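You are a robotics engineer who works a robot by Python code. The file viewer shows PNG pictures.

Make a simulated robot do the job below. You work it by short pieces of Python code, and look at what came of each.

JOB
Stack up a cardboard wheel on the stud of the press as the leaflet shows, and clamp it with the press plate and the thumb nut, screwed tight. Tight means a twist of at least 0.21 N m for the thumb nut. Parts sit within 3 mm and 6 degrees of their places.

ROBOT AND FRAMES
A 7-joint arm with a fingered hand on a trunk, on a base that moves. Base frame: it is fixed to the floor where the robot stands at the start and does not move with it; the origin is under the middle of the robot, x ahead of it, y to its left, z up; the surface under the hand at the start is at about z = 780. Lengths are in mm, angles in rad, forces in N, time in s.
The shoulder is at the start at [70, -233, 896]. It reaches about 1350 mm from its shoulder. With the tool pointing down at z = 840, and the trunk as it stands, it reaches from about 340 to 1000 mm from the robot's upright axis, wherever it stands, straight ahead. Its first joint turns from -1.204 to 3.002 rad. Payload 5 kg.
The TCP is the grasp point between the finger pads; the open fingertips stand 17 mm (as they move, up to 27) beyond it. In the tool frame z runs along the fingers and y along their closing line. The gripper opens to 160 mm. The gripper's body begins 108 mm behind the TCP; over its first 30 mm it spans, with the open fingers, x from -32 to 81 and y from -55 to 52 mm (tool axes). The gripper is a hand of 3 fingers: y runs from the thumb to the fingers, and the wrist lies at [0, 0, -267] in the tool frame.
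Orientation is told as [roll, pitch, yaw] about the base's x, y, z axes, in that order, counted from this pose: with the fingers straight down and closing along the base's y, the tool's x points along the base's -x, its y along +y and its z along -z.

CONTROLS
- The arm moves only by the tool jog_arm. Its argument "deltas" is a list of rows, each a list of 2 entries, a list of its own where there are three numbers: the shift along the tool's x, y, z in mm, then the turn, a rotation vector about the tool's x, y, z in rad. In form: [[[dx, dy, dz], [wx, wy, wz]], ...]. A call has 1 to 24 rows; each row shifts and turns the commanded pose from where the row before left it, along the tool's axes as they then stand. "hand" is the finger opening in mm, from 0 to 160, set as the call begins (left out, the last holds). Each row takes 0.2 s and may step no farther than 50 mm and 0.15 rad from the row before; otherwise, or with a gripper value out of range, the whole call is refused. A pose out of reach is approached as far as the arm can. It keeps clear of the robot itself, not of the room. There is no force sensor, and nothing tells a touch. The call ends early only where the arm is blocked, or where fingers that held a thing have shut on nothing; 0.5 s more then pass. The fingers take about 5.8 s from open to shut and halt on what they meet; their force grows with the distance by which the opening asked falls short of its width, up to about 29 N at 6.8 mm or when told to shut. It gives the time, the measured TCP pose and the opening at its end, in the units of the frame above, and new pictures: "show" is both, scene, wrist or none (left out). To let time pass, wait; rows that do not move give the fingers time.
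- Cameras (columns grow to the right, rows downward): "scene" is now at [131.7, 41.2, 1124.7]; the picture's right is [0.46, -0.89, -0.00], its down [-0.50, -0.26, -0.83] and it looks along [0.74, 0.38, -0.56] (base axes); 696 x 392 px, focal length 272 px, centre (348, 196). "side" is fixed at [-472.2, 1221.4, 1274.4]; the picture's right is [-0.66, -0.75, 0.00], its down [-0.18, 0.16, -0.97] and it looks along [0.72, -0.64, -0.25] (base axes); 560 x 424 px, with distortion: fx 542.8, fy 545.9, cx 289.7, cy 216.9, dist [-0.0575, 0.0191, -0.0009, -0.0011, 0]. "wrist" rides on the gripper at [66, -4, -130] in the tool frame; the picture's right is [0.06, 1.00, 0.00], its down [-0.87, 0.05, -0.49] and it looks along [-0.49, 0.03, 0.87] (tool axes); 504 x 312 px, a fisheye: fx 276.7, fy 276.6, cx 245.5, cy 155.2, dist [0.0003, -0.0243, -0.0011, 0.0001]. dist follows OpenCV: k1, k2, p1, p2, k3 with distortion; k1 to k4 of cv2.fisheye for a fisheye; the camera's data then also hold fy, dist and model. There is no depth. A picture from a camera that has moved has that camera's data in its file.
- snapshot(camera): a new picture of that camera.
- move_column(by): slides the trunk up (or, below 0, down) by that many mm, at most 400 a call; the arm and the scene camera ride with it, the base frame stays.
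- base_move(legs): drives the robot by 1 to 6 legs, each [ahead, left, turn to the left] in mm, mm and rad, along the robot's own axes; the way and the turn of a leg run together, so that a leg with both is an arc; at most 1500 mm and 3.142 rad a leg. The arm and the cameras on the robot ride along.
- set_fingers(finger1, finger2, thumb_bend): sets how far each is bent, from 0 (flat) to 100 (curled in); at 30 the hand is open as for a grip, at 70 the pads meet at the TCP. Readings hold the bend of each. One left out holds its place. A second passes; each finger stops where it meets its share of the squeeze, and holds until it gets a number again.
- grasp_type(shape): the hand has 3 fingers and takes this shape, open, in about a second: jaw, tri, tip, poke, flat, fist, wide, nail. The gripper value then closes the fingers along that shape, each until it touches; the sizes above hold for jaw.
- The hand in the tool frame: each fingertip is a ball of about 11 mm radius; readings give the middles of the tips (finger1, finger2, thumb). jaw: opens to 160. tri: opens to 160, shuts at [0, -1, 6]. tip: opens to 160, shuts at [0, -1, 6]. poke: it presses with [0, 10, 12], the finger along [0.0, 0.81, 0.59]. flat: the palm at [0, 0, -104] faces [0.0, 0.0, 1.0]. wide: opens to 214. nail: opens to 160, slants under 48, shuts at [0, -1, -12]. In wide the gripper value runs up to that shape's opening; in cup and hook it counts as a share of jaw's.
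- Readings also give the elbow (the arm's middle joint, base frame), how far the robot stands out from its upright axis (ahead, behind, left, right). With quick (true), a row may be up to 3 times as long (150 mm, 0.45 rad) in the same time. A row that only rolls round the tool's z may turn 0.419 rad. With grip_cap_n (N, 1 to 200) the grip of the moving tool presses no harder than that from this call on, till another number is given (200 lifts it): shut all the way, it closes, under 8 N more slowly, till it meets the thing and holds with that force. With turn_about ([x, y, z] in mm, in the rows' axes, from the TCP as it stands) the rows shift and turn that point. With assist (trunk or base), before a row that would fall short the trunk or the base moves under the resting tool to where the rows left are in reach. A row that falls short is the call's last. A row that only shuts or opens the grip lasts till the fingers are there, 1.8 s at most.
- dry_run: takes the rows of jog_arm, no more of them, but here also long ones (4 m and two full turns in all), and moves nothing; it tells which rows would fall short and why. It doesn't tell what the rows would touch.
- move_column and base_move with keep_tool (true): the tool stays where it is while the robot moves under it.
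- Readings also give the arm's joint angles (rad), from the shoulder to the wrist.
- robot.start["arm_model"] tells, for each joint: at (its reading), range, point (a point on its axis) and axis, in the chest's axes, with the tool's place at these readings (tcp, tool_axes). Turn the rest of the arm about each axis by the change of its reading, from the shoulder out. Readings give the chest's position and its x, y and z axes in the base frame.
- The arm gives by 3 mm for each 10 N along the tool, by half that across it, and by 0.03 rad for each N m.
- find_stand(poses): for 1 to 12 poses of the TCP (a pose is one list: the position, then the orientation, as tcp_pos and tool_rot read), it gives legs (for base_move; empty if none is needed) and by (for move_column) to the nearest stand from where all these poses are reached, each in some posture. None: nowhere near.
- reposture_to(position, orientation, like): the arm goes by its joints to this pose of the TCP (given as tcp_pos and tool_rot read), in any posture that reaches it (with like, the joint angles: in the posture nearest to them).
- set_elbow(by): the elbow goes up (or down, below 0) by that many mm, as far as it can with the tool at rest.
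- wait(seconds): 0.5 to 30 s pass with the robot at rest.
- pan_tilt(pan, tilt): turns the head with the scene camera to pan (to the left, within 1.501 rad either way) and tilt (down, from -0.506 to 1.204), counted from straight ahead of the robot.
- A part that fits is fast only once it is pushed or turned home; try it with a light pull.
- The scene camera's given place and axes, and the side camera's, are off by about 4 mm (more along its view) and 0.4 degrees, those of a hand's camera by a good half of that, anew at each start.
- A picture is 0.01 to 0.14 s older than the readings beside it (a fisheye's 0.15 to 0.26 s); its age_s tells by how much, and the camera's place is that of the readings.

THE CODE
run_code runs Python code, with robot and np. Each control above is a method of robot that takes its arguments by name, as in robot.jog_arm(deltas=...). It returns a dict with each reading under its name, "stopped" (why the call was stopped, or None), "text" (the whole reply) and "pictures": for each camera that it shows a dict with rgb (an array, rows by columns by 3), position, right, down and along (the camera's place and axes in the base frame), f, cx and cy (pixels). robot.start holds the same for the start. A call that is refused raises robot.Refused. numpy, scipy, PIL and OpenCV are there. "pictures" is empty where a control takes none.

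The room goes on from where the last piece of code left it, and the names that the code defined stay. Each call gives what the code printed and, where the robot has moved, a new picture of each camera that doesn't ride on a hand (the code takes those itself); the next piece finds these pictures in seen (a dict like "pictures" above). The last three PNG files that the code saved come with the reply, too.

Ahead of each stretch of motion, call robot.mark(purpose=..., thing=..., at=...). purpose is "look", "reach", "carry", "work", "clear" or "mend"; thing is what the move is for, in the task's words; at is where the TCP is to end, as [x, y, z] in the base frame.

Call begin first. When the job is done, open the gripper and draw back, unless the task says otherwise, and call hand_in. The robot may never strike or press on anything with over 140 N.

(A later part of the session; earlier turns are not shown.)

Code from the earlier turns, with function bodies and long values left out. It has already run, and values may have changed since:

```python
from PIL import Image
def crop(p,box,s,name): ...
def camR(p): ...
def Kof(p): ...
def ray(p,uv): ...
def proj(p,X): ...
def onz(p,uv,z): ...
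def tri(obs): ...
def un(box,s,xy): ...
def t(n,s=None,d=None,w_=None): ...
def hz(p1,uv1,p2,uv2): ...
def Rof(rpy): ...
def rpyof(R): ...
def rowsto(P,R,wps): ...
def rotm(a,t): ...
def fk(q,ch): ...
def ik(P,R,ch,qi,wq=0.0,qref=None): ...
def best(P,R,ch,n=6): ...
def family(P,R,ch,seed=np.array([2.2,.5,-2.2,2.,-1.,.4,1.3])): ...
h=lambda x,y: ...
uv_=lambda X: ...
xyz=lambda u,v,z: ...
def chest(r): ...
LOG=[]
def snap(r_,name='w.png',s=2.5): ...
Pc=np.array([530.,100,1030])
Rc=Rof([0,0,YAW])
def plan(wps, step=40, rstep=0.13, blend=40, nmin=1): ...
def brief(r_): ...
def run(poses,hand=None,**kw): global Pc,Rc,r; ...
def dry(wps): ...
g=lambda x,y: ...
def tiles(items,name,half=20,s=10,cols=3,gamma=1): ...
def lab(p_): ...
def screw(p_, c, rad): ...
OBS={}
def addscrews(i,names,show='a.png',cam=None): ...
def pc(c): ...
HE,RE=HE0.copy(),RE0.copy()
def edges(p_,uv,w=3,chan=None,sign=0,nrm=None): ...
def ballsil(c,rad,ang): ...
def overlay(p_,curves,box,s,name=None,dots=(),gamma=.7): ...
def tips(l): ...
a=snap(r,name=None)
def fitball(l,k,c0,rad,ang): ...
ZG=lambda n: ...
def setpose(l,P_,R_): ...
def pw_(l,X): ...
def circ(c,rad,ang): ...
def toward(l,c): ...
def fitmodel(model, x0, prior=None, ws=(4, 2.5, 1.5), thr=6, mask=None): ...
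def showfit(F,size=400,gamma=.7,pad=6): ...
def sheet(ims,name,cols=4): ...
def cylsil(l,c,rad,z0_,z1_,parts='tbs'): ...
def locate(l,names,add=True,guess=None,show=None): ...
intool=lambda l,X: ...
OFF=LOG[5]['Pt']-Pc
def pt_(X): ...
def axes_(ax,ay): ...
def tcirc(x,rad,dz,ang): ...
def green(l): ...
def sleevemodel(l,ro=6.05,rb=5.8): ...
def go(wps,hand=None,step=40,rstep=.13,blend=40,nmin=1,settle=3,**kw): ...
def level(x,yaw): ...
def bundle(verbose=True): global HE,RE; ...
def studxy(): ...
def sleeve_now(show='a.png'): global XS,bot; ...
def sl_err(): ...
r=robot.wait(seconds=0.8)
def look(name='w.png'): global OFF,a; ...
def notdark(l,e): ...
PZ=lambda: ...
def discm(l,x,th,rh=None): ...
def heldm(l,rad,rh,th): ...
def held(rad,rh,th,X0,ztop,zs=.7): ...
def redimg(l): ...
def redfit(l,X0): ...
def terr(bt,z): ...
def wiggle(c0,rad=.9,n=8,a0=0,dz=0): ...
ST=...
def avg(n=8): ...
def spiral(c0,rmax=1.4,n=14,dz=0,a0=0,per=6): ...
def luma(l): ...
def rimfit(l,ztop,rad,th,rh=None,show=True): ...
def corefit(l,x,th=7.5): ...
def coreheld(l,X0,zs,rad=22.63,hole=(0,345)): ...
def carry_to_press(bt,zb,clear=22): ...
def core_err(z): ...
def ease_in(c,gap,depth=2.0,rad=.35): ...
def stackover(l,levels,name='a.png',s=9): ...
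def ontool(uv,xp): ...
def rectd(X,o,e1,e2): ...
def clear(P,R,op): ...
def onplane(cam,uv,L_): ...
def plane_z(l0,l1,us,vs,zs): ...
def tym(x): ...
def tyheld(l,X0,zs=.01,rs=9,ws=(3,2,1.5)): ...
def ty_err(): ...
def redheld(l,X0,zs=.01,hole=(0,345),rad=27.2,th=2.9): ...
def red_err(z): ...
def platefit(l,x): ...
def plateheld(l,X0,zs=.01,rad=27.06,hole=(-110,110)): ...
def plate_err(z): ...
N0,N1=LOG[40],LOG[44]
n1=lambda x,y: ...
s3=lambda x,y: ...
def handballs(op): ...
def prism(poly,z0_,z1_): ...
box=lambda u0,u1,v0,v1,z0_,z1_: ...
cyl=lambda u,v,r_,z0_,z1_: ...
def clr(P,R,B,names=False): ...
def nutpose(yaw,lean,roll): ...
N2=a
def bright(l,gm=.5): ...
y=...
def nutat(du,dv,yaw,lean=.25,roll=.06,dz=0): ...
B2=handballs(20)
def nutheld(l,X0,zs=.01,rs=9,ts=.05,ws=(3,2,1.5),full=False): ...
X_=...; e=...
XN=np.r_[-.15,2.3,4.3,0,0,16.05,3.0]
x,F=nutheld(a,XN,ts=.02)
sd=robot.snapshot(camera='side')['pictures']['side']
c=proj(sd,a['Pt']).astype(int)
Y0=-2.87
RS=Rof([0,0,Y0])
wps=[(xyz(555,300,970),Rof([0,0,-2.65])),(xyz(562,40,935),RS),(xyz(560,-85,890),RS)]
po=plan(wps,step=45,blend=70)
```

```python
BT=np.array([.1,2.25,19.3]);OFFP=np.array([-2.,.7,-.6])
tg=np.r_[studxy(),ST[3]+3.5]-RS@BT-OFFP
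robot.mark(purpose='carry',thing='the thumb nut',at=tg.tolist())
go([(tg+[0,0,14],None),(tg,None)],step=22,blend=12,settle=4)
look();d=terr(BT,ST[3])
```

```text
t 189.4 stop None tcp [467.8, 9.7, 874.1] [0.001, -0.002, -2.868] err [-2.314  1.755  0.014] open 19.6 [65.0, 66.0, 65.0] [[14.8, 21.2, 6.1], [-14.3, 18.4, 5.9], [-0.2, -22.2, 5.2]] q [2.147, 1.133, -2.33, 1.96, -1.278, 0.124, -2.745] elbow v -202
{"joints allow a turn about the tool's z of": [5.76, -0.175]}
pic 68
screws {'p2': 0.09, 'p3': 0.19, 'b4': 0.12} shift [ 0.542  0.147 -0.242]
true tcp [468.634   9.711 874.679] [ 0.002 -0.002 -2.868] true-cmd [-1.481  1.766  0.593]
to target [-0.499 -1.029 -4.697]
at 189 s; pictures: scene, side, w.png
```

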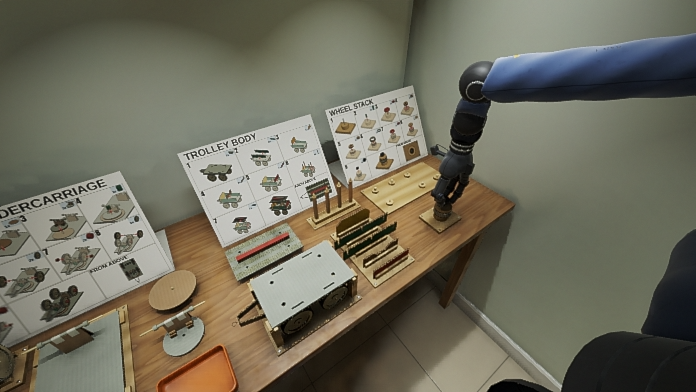

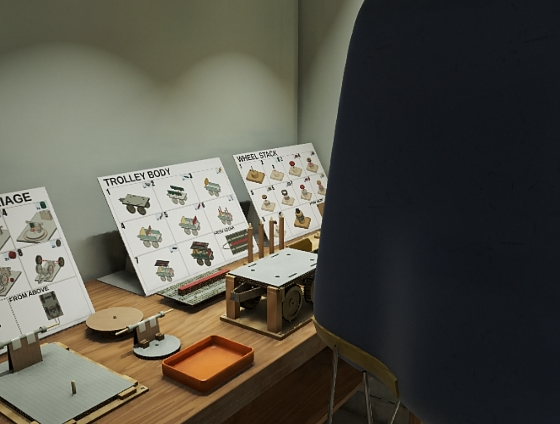

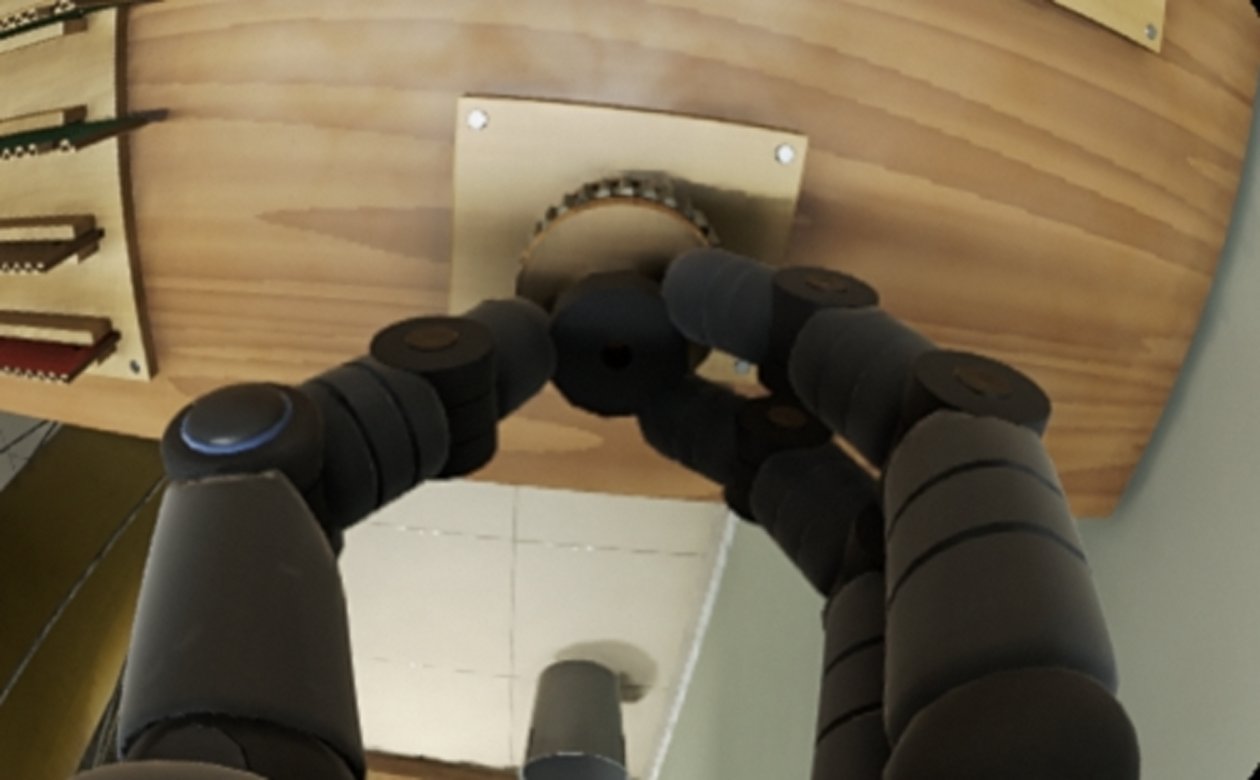

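```python
def nut_err(name='a.png'):
    a['rgb']=avg(4).astype(np.uint8);x,F=nutheld(a,XN,ts=.03,ws=(2.5,1.5,1.2));d=terr(BT,ST[3])
    overlay(a,[f_[1] for f_ in F],(185,65,315,185),7,name,gamma=.45);return x,d
XN=np.r_[-.25,2.2,4.3,.02,0,16.2,2.85]
x,d=nut_err()
run(ease_in(np.array([-.4,-.8,0]),-d[2],depth=2.0,rad=.3))
look(None);x,d=nut_err()
```

```text
nut in hand [-0.116  2.2    4.3    0.021  0.006 15.916  3.091] 0.1960716388644855
to target [-0.499 -1.029 -4.697]
t 191.5 stop None tcp [467.4, 8.0, 866.5] [0.001, -0.004, -2.87] err [-2.314  0.855 -0.889] open 19.8 [65.0, 66.0, 65.0] [[14.8, 21.2, 6.1], [-14.3, 18.4, 5.9], [-0.2, -22.2, 5.2]] q [2.136, 1.134, -2.33, 1.957, -1.271, 0.117, -2.749] elbow v -201
{"joints allow a turn about the tool's z of": [5.76, -0.175]}
pic 69
screws {'p2': 0.03, 'p3': 0.2, 'b4': 0.18} shift [0.797 0.275 0.558]
true tcp [468.043   7.901 867.681] [ 0.002 -0.003 -2.869] true-cmd [-1.672  0.756  0.292]
nut in hand [-0.625  1.827  4.3    0.016  0.004 15.807  3.063] 0.22642029652288767
to target [0.113 0.799 2.3  ]
at 192 s; pictures: scene, side, a.png
```

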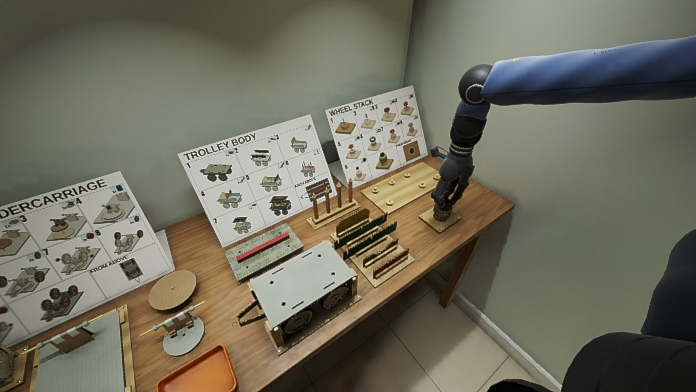

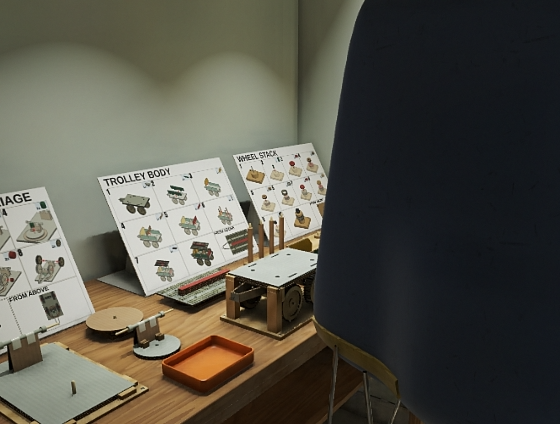

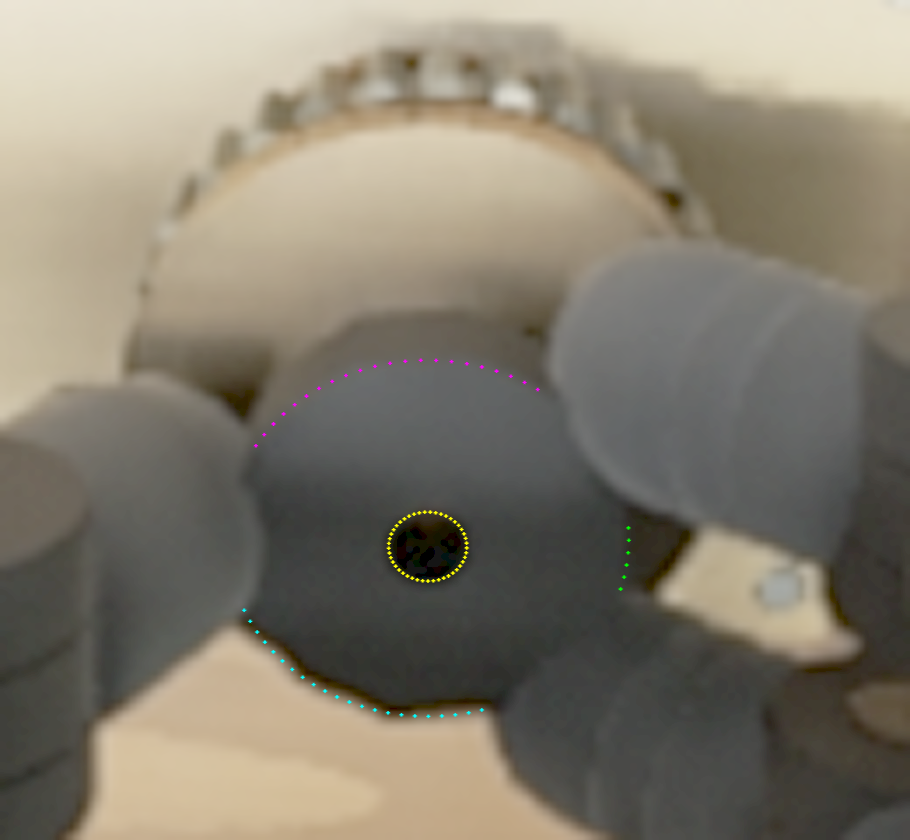

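```python
NB=np.array([0,2.1,0]);AXC=np.r_[studxy()-[-1.5,1.1],0];yawc=Y0+2*np.pi
def at(yaw,z,nb=None):
    R_=Rof([0,0,yaw]);return (AXC+[0,0,z]-R_@(NB if nb is None else nb),R_)
def turn(dy,dz,rate=.4,settle=0,hand=None,pre=0,**kw):
    global yawc
    n=1
    while True:
        v=np.minimum(1,np.minimum(np.arange(1,n+1),np.arange(n,0,-1))/2.)
        if v.sum()*rate>=abs(dy):break
        n+=1
    s=np.cumsum(v)/v.sum();po=[(Pc,Rc)]*pre+[at(yawc+dy*f_,Pc[2]+dz*f_) for f_ in s];yawc+=dy
    return run(po+[po[-1]]*settle,hand,quick=True,**kw)
robot.mark(purpose='work',thing='the thumb nut',at=[469,6,866])
turn(-3.0,-1.3,rate=.25,settle=3)
look();x,d=nut_err()
```

```text
t 194.8 stop None tcp [470.1, 5.1, 866.9] [0.0, 0.002, 0.407] err [-1.057  1.619  0.811] open 20.2 [65.0, 67.0, 65.0] [[14.9, 20.3, 6.3], [-14.3, 18.4, 5.9], [-0.2, -22.2, 5.2]] q [2.03, 1.166, -2.182, 1.939, -1.34, 0.091, 0.237] elbow v -207
{"joints allow a turn about the tool's z of": [2.793, -3.142]}
pic 70
screws {'p1': 0.14, 'p4': 0.16, 'b2': 0.12} shift [-0.51  -0.683 -0.192]
true tcp [469.831   5.292 866.25 ] [-0.001  0.004  0.408] true-cmd [-1.326  1.812  0.161]
nut in hand [-0.839  1.677  4.3    0.026  0.027 16.017  3.201] 0.18721844551114222
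to target [ 0.035 -0.76   3.738]
at 195 s; pictures: scene, side, w.png, a.png
```

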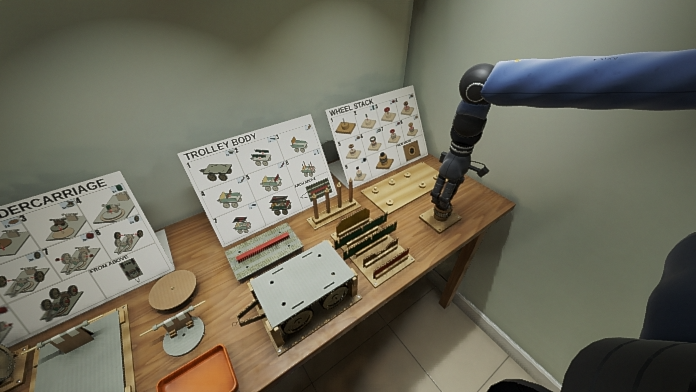

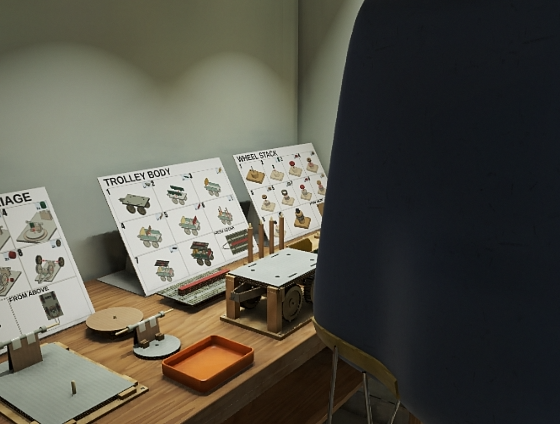

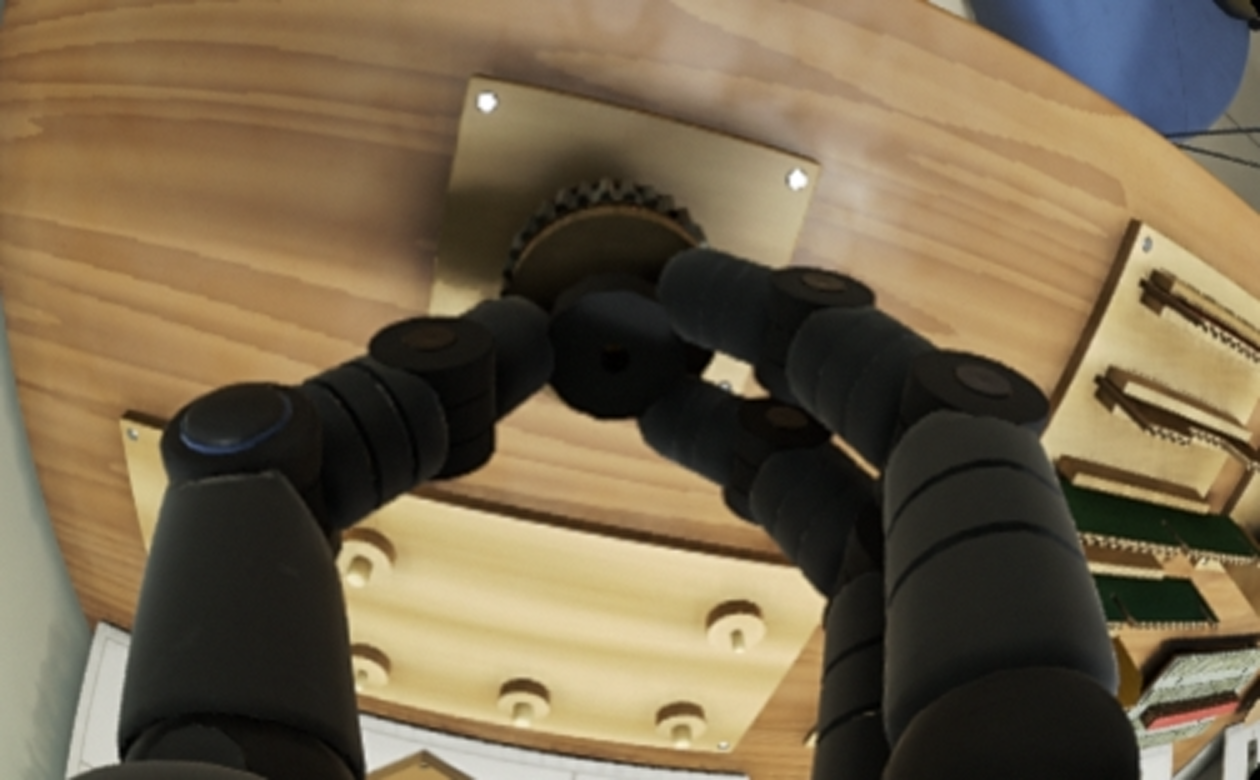

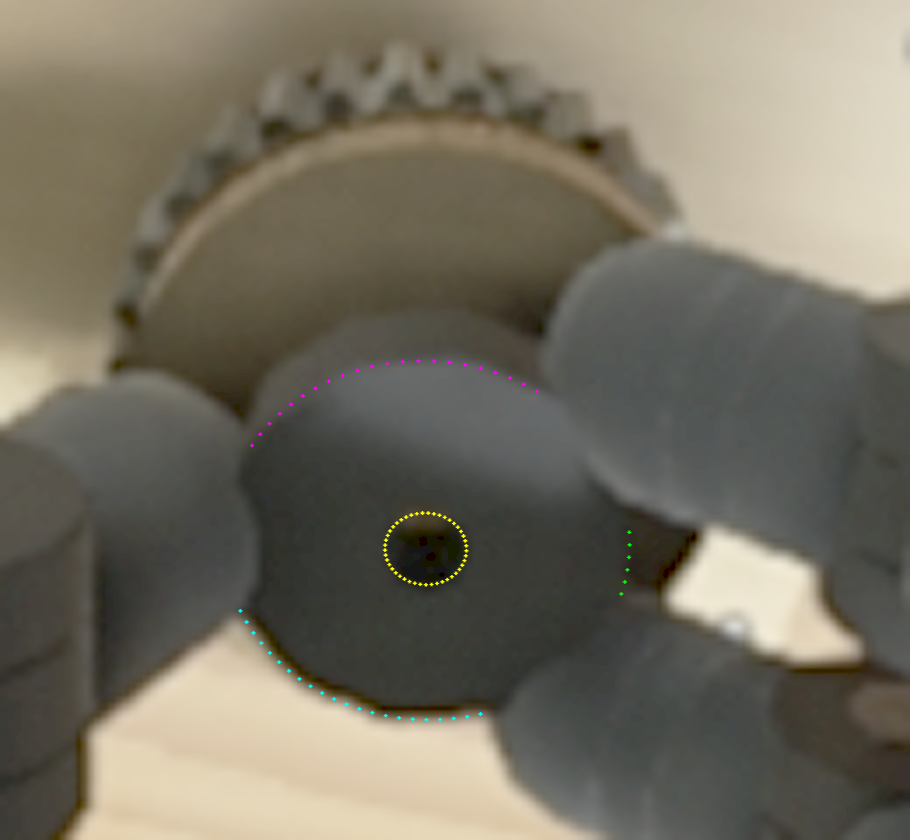

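```python
def nutz(l,x):
    o_=l['cam']['position'];d_=l['Rt']@(np.array(x[:3])-HE);t_=((studxy()-o_[:2])@d_[:2])/(d_[:2]@d_[:2]);X_=o_+t_*d_;return round(X_[2],2),round(np.cross(d_[:2],X_[:2]-studxy())/np.linalg.norm(d_[:2]),2)
print(nutz(LOG[69],[-.625,1.827,4.3]),nutz(a,x))
NB=np.array([0,1.8,0]);AXC=np.r_[studxy()-[-1.45,1.3],0]
turn(-2.6,-.7,rate=.3,settle=3)
look();x,d=nut_err();print(nutz(a,x))
```

```text
(np.float64(865.39), np.float64(0.21)) (np.float64(864.5), np.float64(0.08))
t 197.5 stop None tcp [467.4, 7.6, 865.3] [-0.004, 0.002, -2.189] err [-1.395  1.356 -0.089] open 20.6 [66.0, 66.0, 65.0] [[14.9, 20.3, 6.3], [-14.3, 18.4, 5.9], [-0.2, -22.2, 5.2]] q [1.932, 1.196, -2.047, 1.943, -1.395, 0.068, 2.827] elbow v -213
{"joints allow a turn about the tool's z of": [0.175, -5.76]}
pic 71
screws {'p1': 0.11, 'p2': 0.09, 'b4': 0.22} shift [0.534 0.181 0.62 ]
true tcp [467.306   6.981 866.217] [-0.003  0.003 -2.191] true-cmd [-1.489  0.737  0.827]
nut in hand [-1.046  1.842  4.3    0.038  0.011 16.313  3.019] 0.1094289495366256
to target [-0.361  0.667  3.776]
(np.float64(864.95), np.float64(0.24))
at 198 s; pictures: scene, side, w.png, a.png
```

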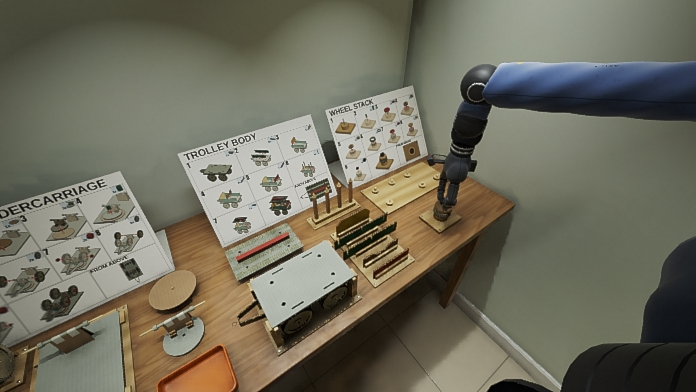

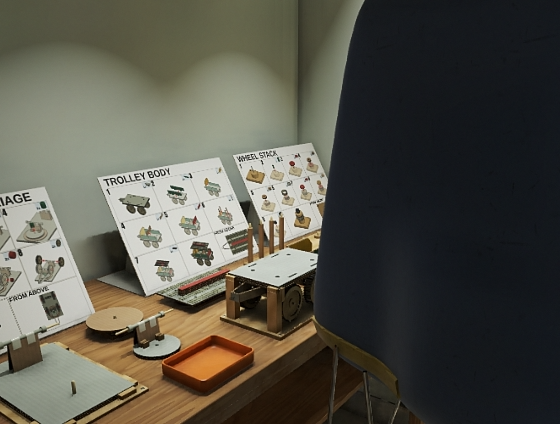

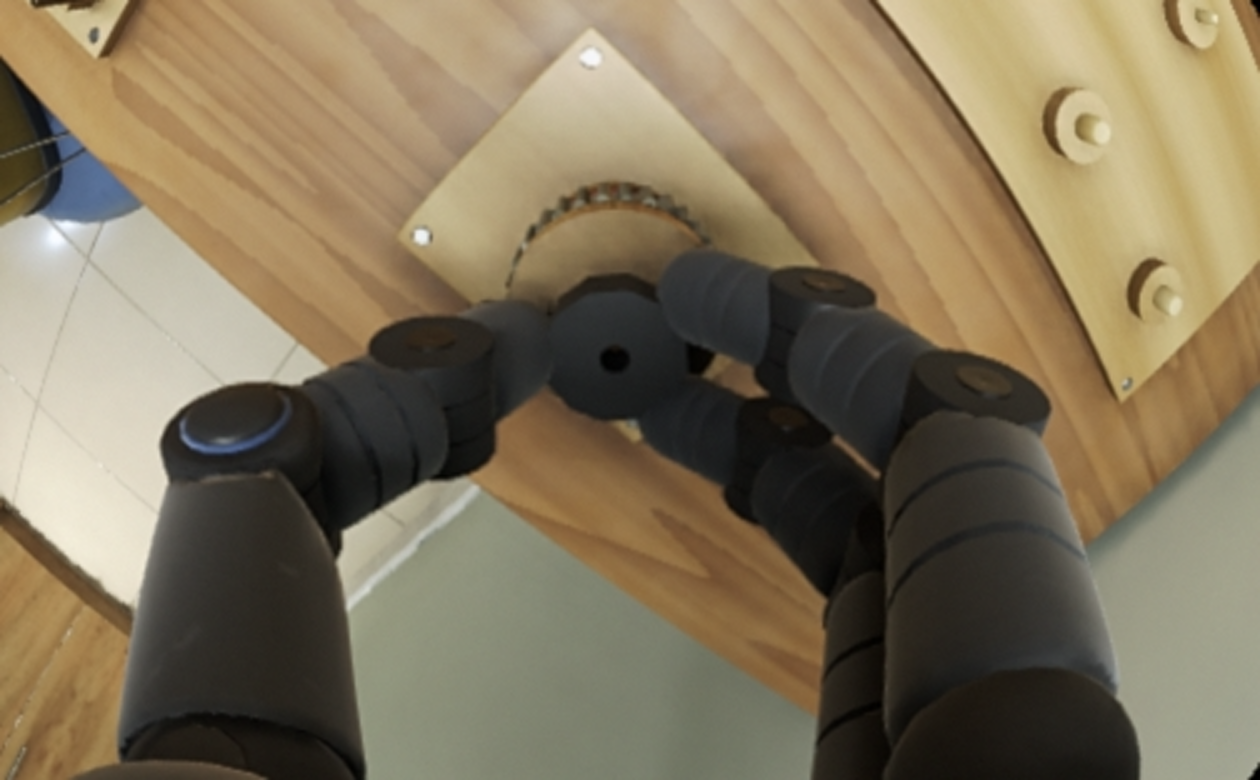

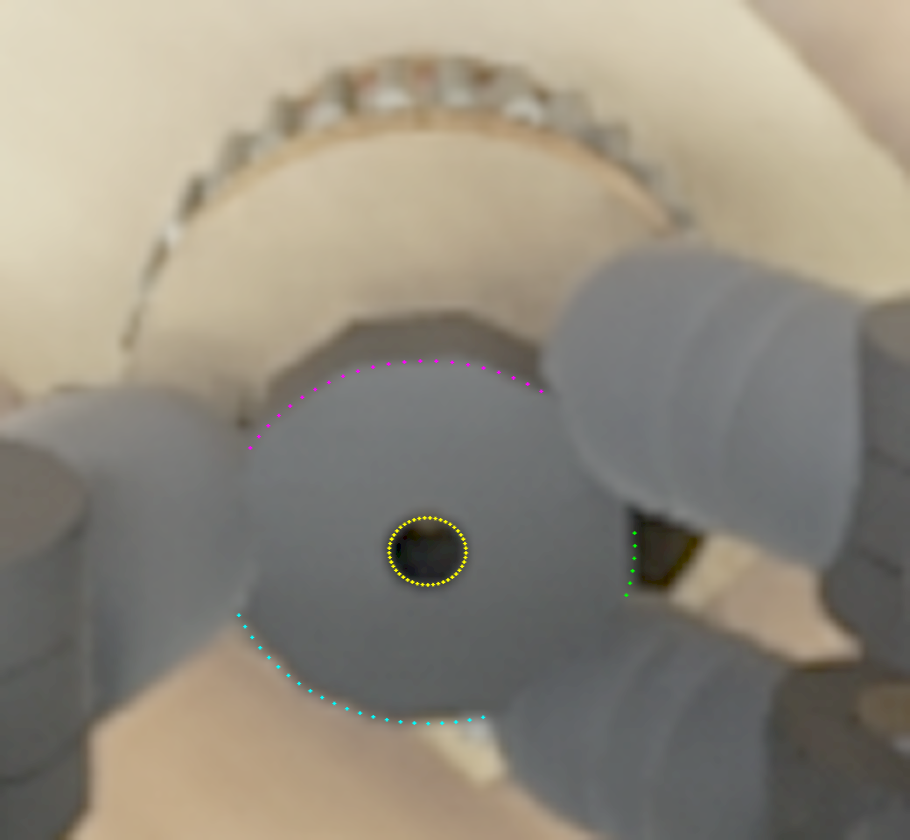

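```python
import inspect
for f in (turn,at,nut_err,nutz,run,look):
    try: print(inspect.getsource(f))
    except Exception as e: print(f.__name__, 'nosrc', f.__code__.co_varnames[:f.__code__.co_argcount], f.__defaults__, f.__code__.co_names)
print(Pc,yawc,AXC,NB,OFF)
print(r['text'])
a=look('w.png')
print(type(a))
```

```text
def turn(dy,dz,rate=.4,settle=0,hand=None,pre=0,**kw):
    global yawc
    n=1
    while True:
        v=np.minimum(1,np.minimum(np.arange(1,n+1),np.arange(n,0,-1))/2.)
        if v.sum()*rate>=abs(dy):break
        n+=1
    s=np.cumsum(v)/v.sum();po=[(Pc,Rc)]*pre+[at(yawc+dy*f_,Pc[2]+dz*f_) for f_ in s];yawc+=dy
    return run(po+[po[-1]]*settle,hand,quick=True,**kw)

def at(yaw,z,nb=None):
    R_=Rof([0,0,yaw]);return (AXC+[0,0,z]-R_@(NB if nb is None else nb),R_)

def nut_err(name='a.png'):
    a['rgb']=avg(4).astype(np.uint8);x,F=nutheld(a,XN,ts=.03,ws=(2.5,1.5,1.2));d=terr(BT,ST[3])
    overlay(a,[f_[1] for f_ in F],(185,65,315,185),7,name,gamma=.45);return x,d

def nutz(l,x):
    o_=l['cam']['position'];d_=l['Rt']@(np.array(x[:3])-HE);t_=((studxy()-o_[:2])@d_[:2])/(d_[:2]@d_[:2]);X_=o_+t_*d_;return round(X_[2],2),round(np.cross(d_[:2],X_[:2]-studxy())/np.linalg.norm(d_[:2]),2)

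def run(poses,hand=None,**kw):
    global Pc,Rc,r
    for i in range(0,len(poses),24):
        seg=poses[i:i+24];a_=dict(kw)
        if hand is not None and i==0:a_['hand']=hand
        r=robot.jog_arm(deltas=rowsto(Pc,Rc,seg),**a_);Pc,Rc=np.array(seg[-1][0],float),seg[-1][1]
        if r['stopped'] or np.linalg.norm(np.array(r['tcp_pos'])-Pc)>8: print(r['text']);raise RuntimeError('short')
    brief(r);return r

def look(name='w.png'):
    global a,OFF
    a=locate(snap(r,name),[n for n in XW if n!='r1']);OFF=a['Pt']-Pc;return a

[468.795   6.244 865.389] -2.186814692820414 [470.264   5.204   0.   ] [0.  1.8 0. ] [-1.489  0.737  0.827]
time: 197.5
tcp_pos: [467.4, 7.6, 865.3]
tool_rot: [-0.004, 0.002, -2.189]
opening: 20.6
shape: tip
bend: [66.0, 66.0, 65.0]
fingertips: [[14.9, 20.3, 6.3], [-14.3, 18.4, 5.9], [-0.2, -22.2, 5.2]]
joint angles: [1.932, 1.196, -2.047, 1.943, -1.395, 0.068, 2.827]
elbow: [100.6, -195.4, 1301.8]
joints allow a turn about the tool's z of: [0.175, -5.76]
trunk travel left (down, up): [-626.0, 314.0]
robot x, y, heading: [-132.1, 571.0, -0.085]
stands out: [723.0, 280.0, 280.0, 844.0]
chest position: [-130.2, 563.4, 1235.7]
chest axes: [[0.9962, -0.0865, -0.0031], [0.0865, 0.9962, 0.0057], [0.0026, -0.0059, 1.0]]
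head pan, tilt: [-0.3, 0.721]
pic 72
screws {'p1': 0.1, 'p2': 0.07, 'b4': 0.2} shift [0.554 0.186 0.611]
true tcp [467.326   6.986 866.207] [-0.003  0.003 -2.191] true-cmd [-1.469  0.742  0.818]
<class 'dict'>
at 198 s; pictures: w.png
```

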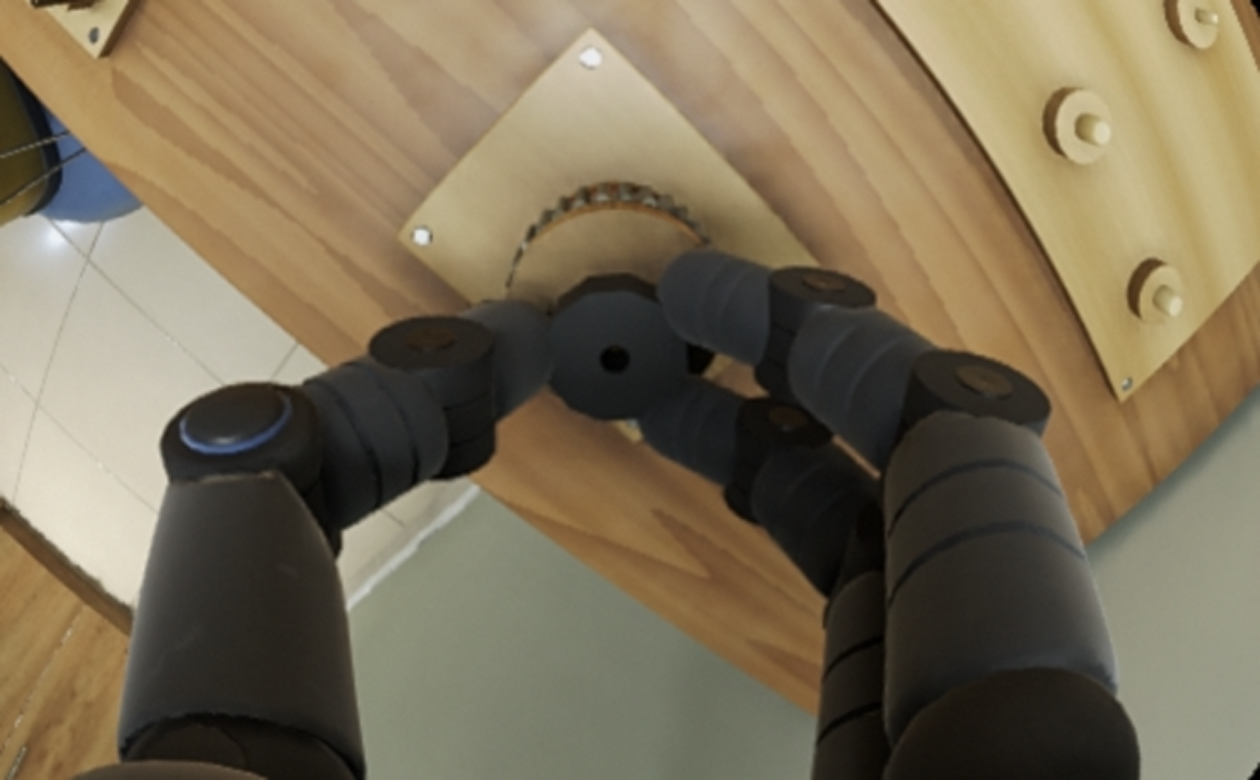

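```python
x,d=nut_err();print(x,nutz(a,x))
robot.mark(purpose='work',thing='the thumb nut',at=list(map(float,Pc+[0,0,3.5])))
p=(Pc+[0,0,3.5],Rc)
run([(Pc+[0,0,1.75],Rc),p,p,p,p])
look(None);x,d=nut_err();print(x,nutz(a,x))
```

```text
nut in hand [-1.065  1.836  4.3    0.045  0.013 16.354  3.02 ] 0.10978739348073281
to target [-0.381  0.662  3.786]
[-1.065  1.836  4.3    0.045  0.013 16.354  3.02 ] (np.float64(864.95), np.float64(0.24))
t 198.6 stop None tcp [466.2, 6.4, 867.2] [-0.004, 0.003, -2.187] err [-2.595  0.156 -1.689] open 20.5 [65.0, 66.0, 65.0] [[14.7, 20.9, 5.9], [-14.3, 18.4, 5.9], [-0.2, -22.2, 5.2]] q [1.934, 1.197, -2.046, 1.946, -1.396, 0.068, 2.824] elbow v -211
{"joints allow a turn about the tool's z of": [0.175, -5.76]}
pic 73
screws {'p1': 0.18, 'p2': 0.18, 'b4': 0.22} shift [0.184 0.424 0.193]
true tcp [466.945   7.131 867.092] [-0.003  0.003 -2.187] true-cmd [-1.85   0.887 -1.798]
nut in hand [-0.516  2.163  4.3    0.03   0.011 16.157  2.984] 0.10195359254328162
to target [-0.012  0.515  2.9  ]
[-0.516  2.163  4.3    0.03   0.011 16.157  2.984] (np.float64(864.95), np.float64(0.2))
at 199 s; pictures: scene, side, a.png
```

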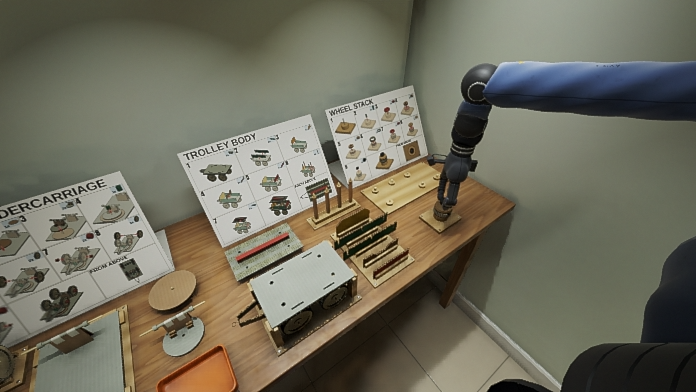

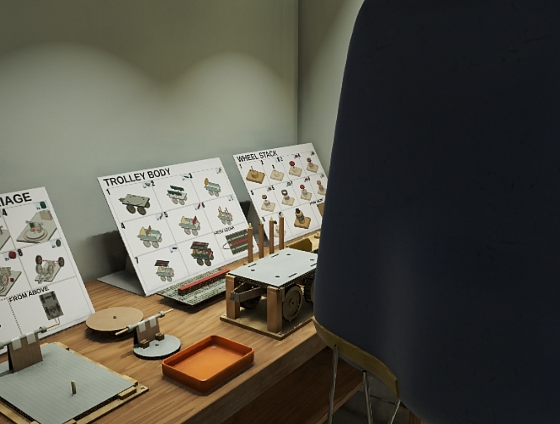

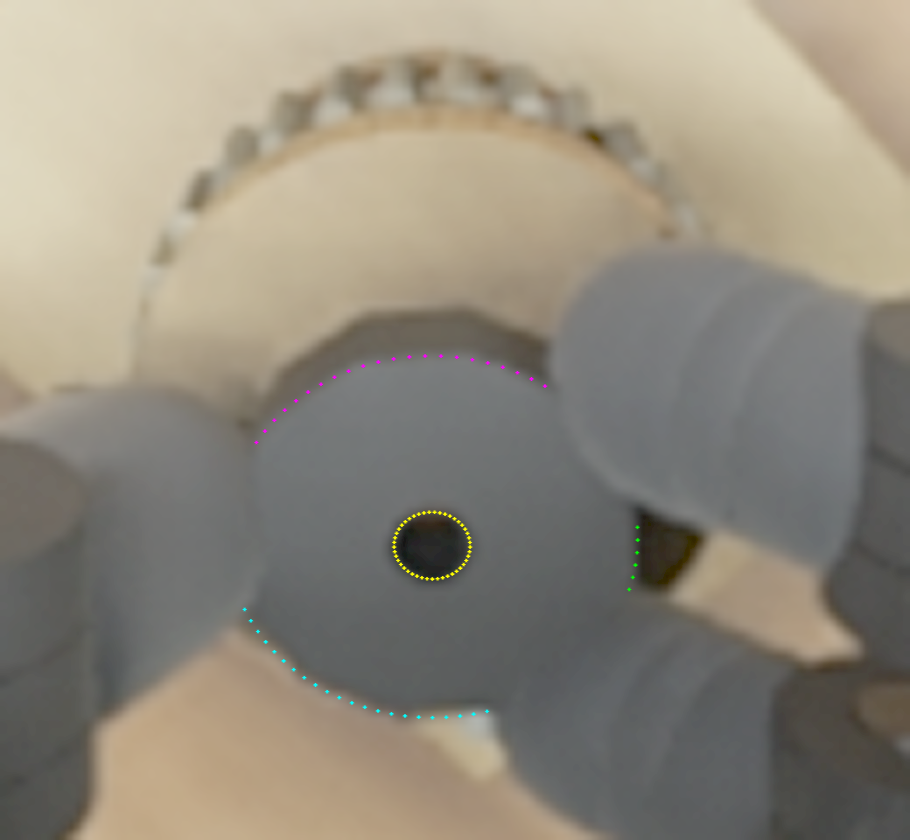

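```python
def back(z,dy=5.6,hand=30):
    # open while settling on the height z, then wind the wrist back
    global yawc
    n=1
    while True:
        v=np.minimum(1,np.minimum(np.arange(1,n+1),np.arange(n,0,-1))/2.)
        if v.sum()*.4>=abs(dy):break
        n+=1
    s=np.cumsum(v)/v.sum()
    po=[at(yawc,z)]*2+[at(yawc+dy*f_,z) for f_ in s];yawc+=dy
    return run(po,hand,quick=True)
robot.mark(purpose='work',thing='the thumb nut',at=list(map(float,at(yawc,865.3)[0])))
back(866.2)
look('w.png')
```

```text
t 202.7 stop None tcp [466.8, 8.5, 864.6] [-0.003, -0.003, -2.863] err [-2.981  1.562 -1.6  ] open 29.3 [63.0, 63.0, 63.0] [[14.9, 24.4, 6.5], [-14.5, 25.1, 6.0], [0.0, -27.0, 4.8]] q [2.145, 1.131, -2.347, 1.957, -1.26, 0.12, -2.754] elbow v -201
{"joints allow a turn about the tool's z of": [5.76, -0.175]}
pic 74
screws {'p2': 2.52, 'p3': 0.95} shift [ 0.684 -0.582  0.769]
true tcp [468.117   7.65  865.974] [-0.003 -0.002 -2.866] true-cmd [-1.664  0.712 -0.226]
at 203 s; pictures: scene, side, w.png
```

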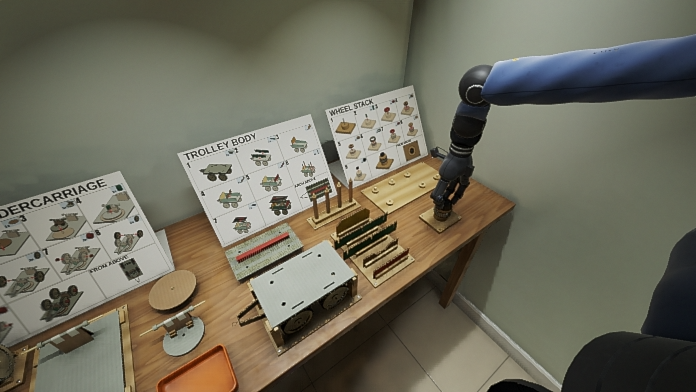

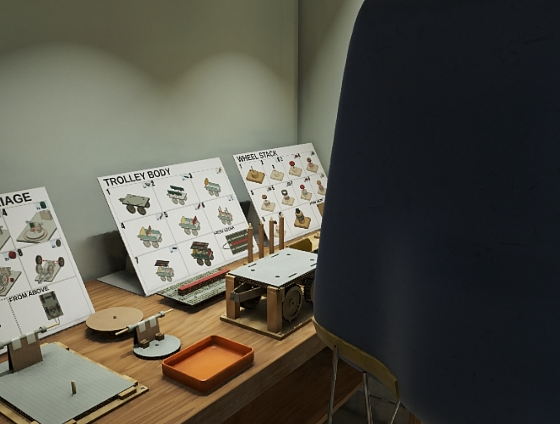

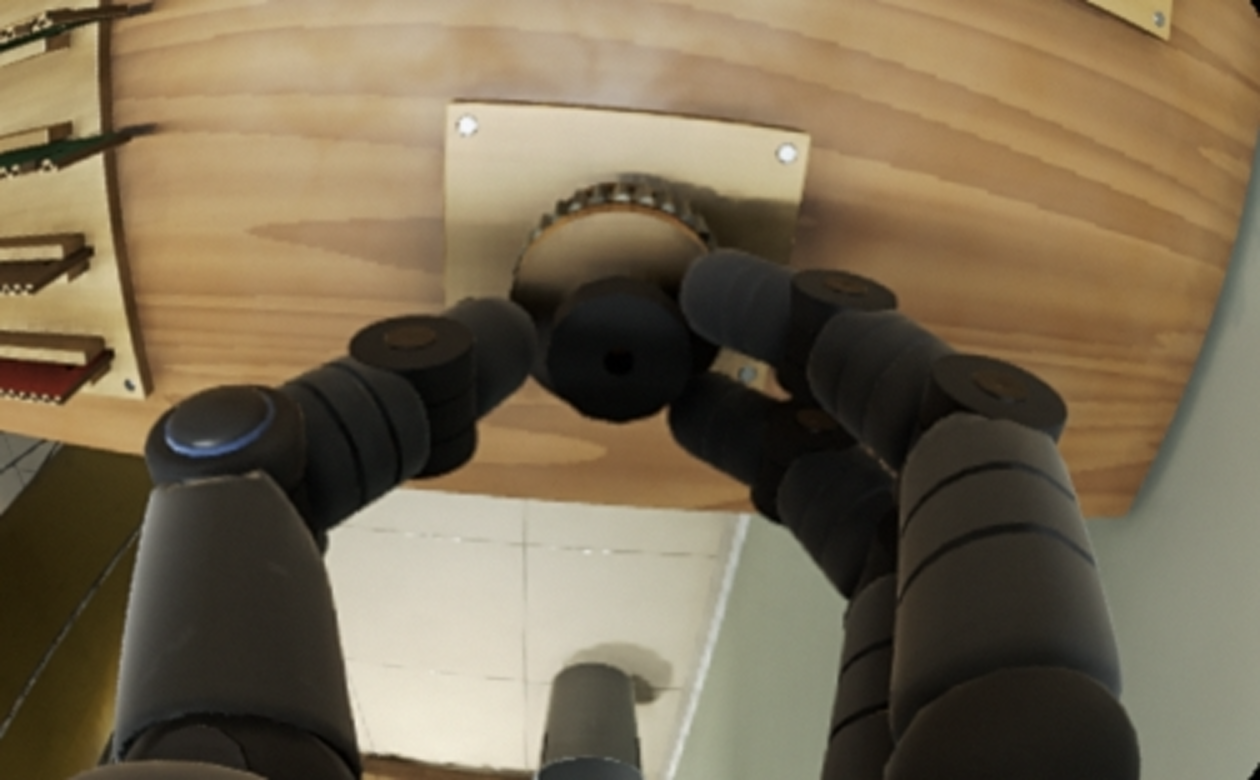

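```python
turn(-5.6,-0.9,hand=0,pre=4,grip_cap_n=10)
look('w.png');x,d=nut_err();print(x,nutz(a,x))
```

```text
t 207.8 stop None tcp [465.6, 7.8, 863.0] [-0.005, 0.002, -2.191] err [-3.195  1.556 -2.3  ] open 20.0 [65.0, 65.0, 65.0] [[15.1, 20.3, 5.8], [-15.9, 20.0, 5.4], [0.1, -22.5, 4.8]] q [1.936, 1.19, -2.058, 1.941, -1.389, 0.072, 2.827] elbow v -211
{"joints allow a turn about the tool's z of": [0.175, -5.76]}
pic 75
true tcp [466.682   8.328 863.543] [-0.006  0.001 -2.19 ] true-cmd [-2.113  2.084 -1.757]
nut in hand [-1.771  2.602  4.3    0.048 -0.019 16.412  3.052] 0.1148639059376604
to target [ 0.318 -0.687  6.455]
[-1.771  2.602  4.3    0.048 -0.019 16.412  3.052] (np.float64(862.15), np.float64(-0.31))
at 208 s; pictures: scene, side, w.png, a.png
```

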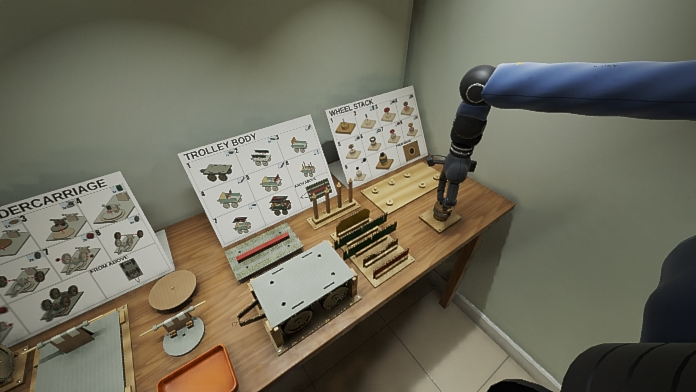

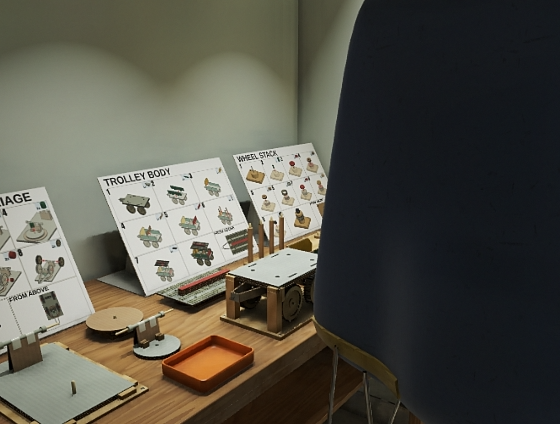

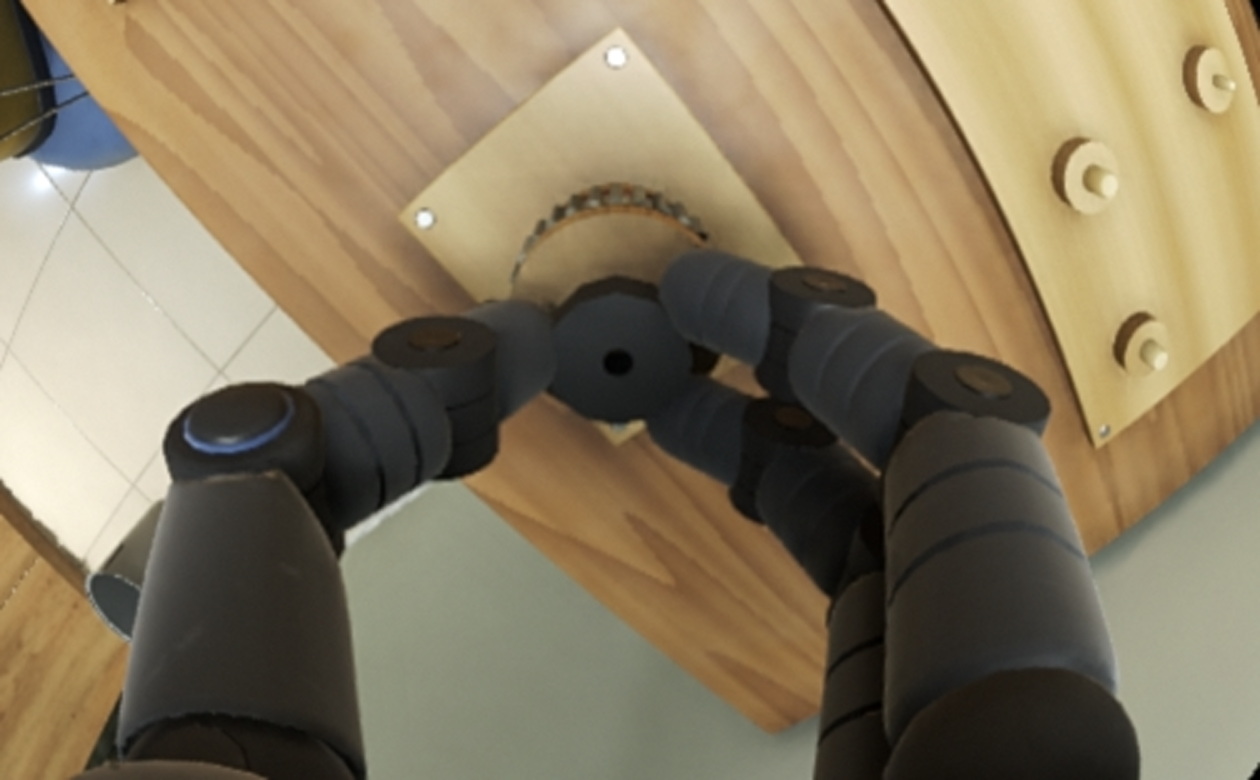

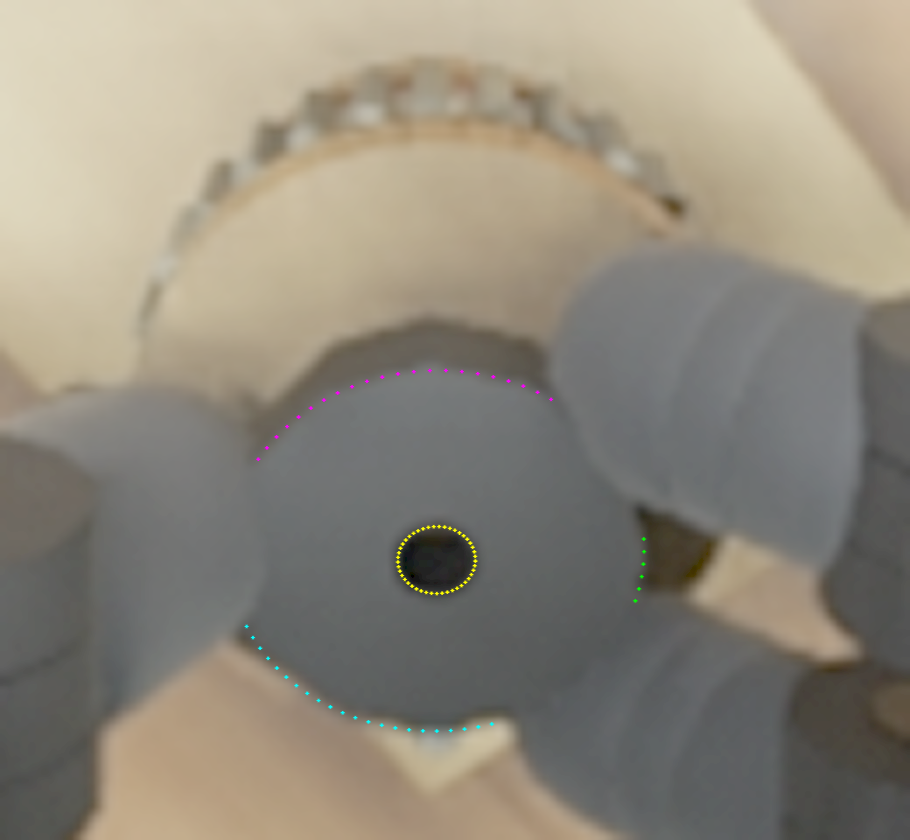

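```python
r=robot.wait(seconds=0.5);brief(r)
look(None);x,d=nut_err();print(x,nutz(a,x))
```

```text
t 208.3 stop None tcp [465.6, 7.8, 862.9] [-0.005, 0.002, -2.189] err [-3.195  1.556 -2.4  ] open 20.2 [65.0, 65.0, 65.0] [[15.1, 20.3, 5.8], [-15.9, 20.0, 5.4], [0.1, -22.5, 4.8]] q [1.936, 1.192, -2.058, 1.941, -1.389, 0.072, 2.826] elbow v -211
pic 76
screws {'p1': 0.08, 'p2': 0.08, 'b4': 0.17} shift [ 0.173 -0.625  0.886]
true tcp [466.903   7.684 864.375] [-0.005  0.001 -2.189] true-cmd [-1.892  1.44  -0.925]
nut in hand [-1.915  2.585  4.3    0.055 -0.006 16.523  3.034] 0.10200666449893055
to target [ 0.079 -0.028  5.621]
[-1.915  2.585  4.3    0.055 -0.006 16.523  3.034] (np.float64(864.1), np.float64(0.19))
at 208 s; pictures: scene, side, a.png
```

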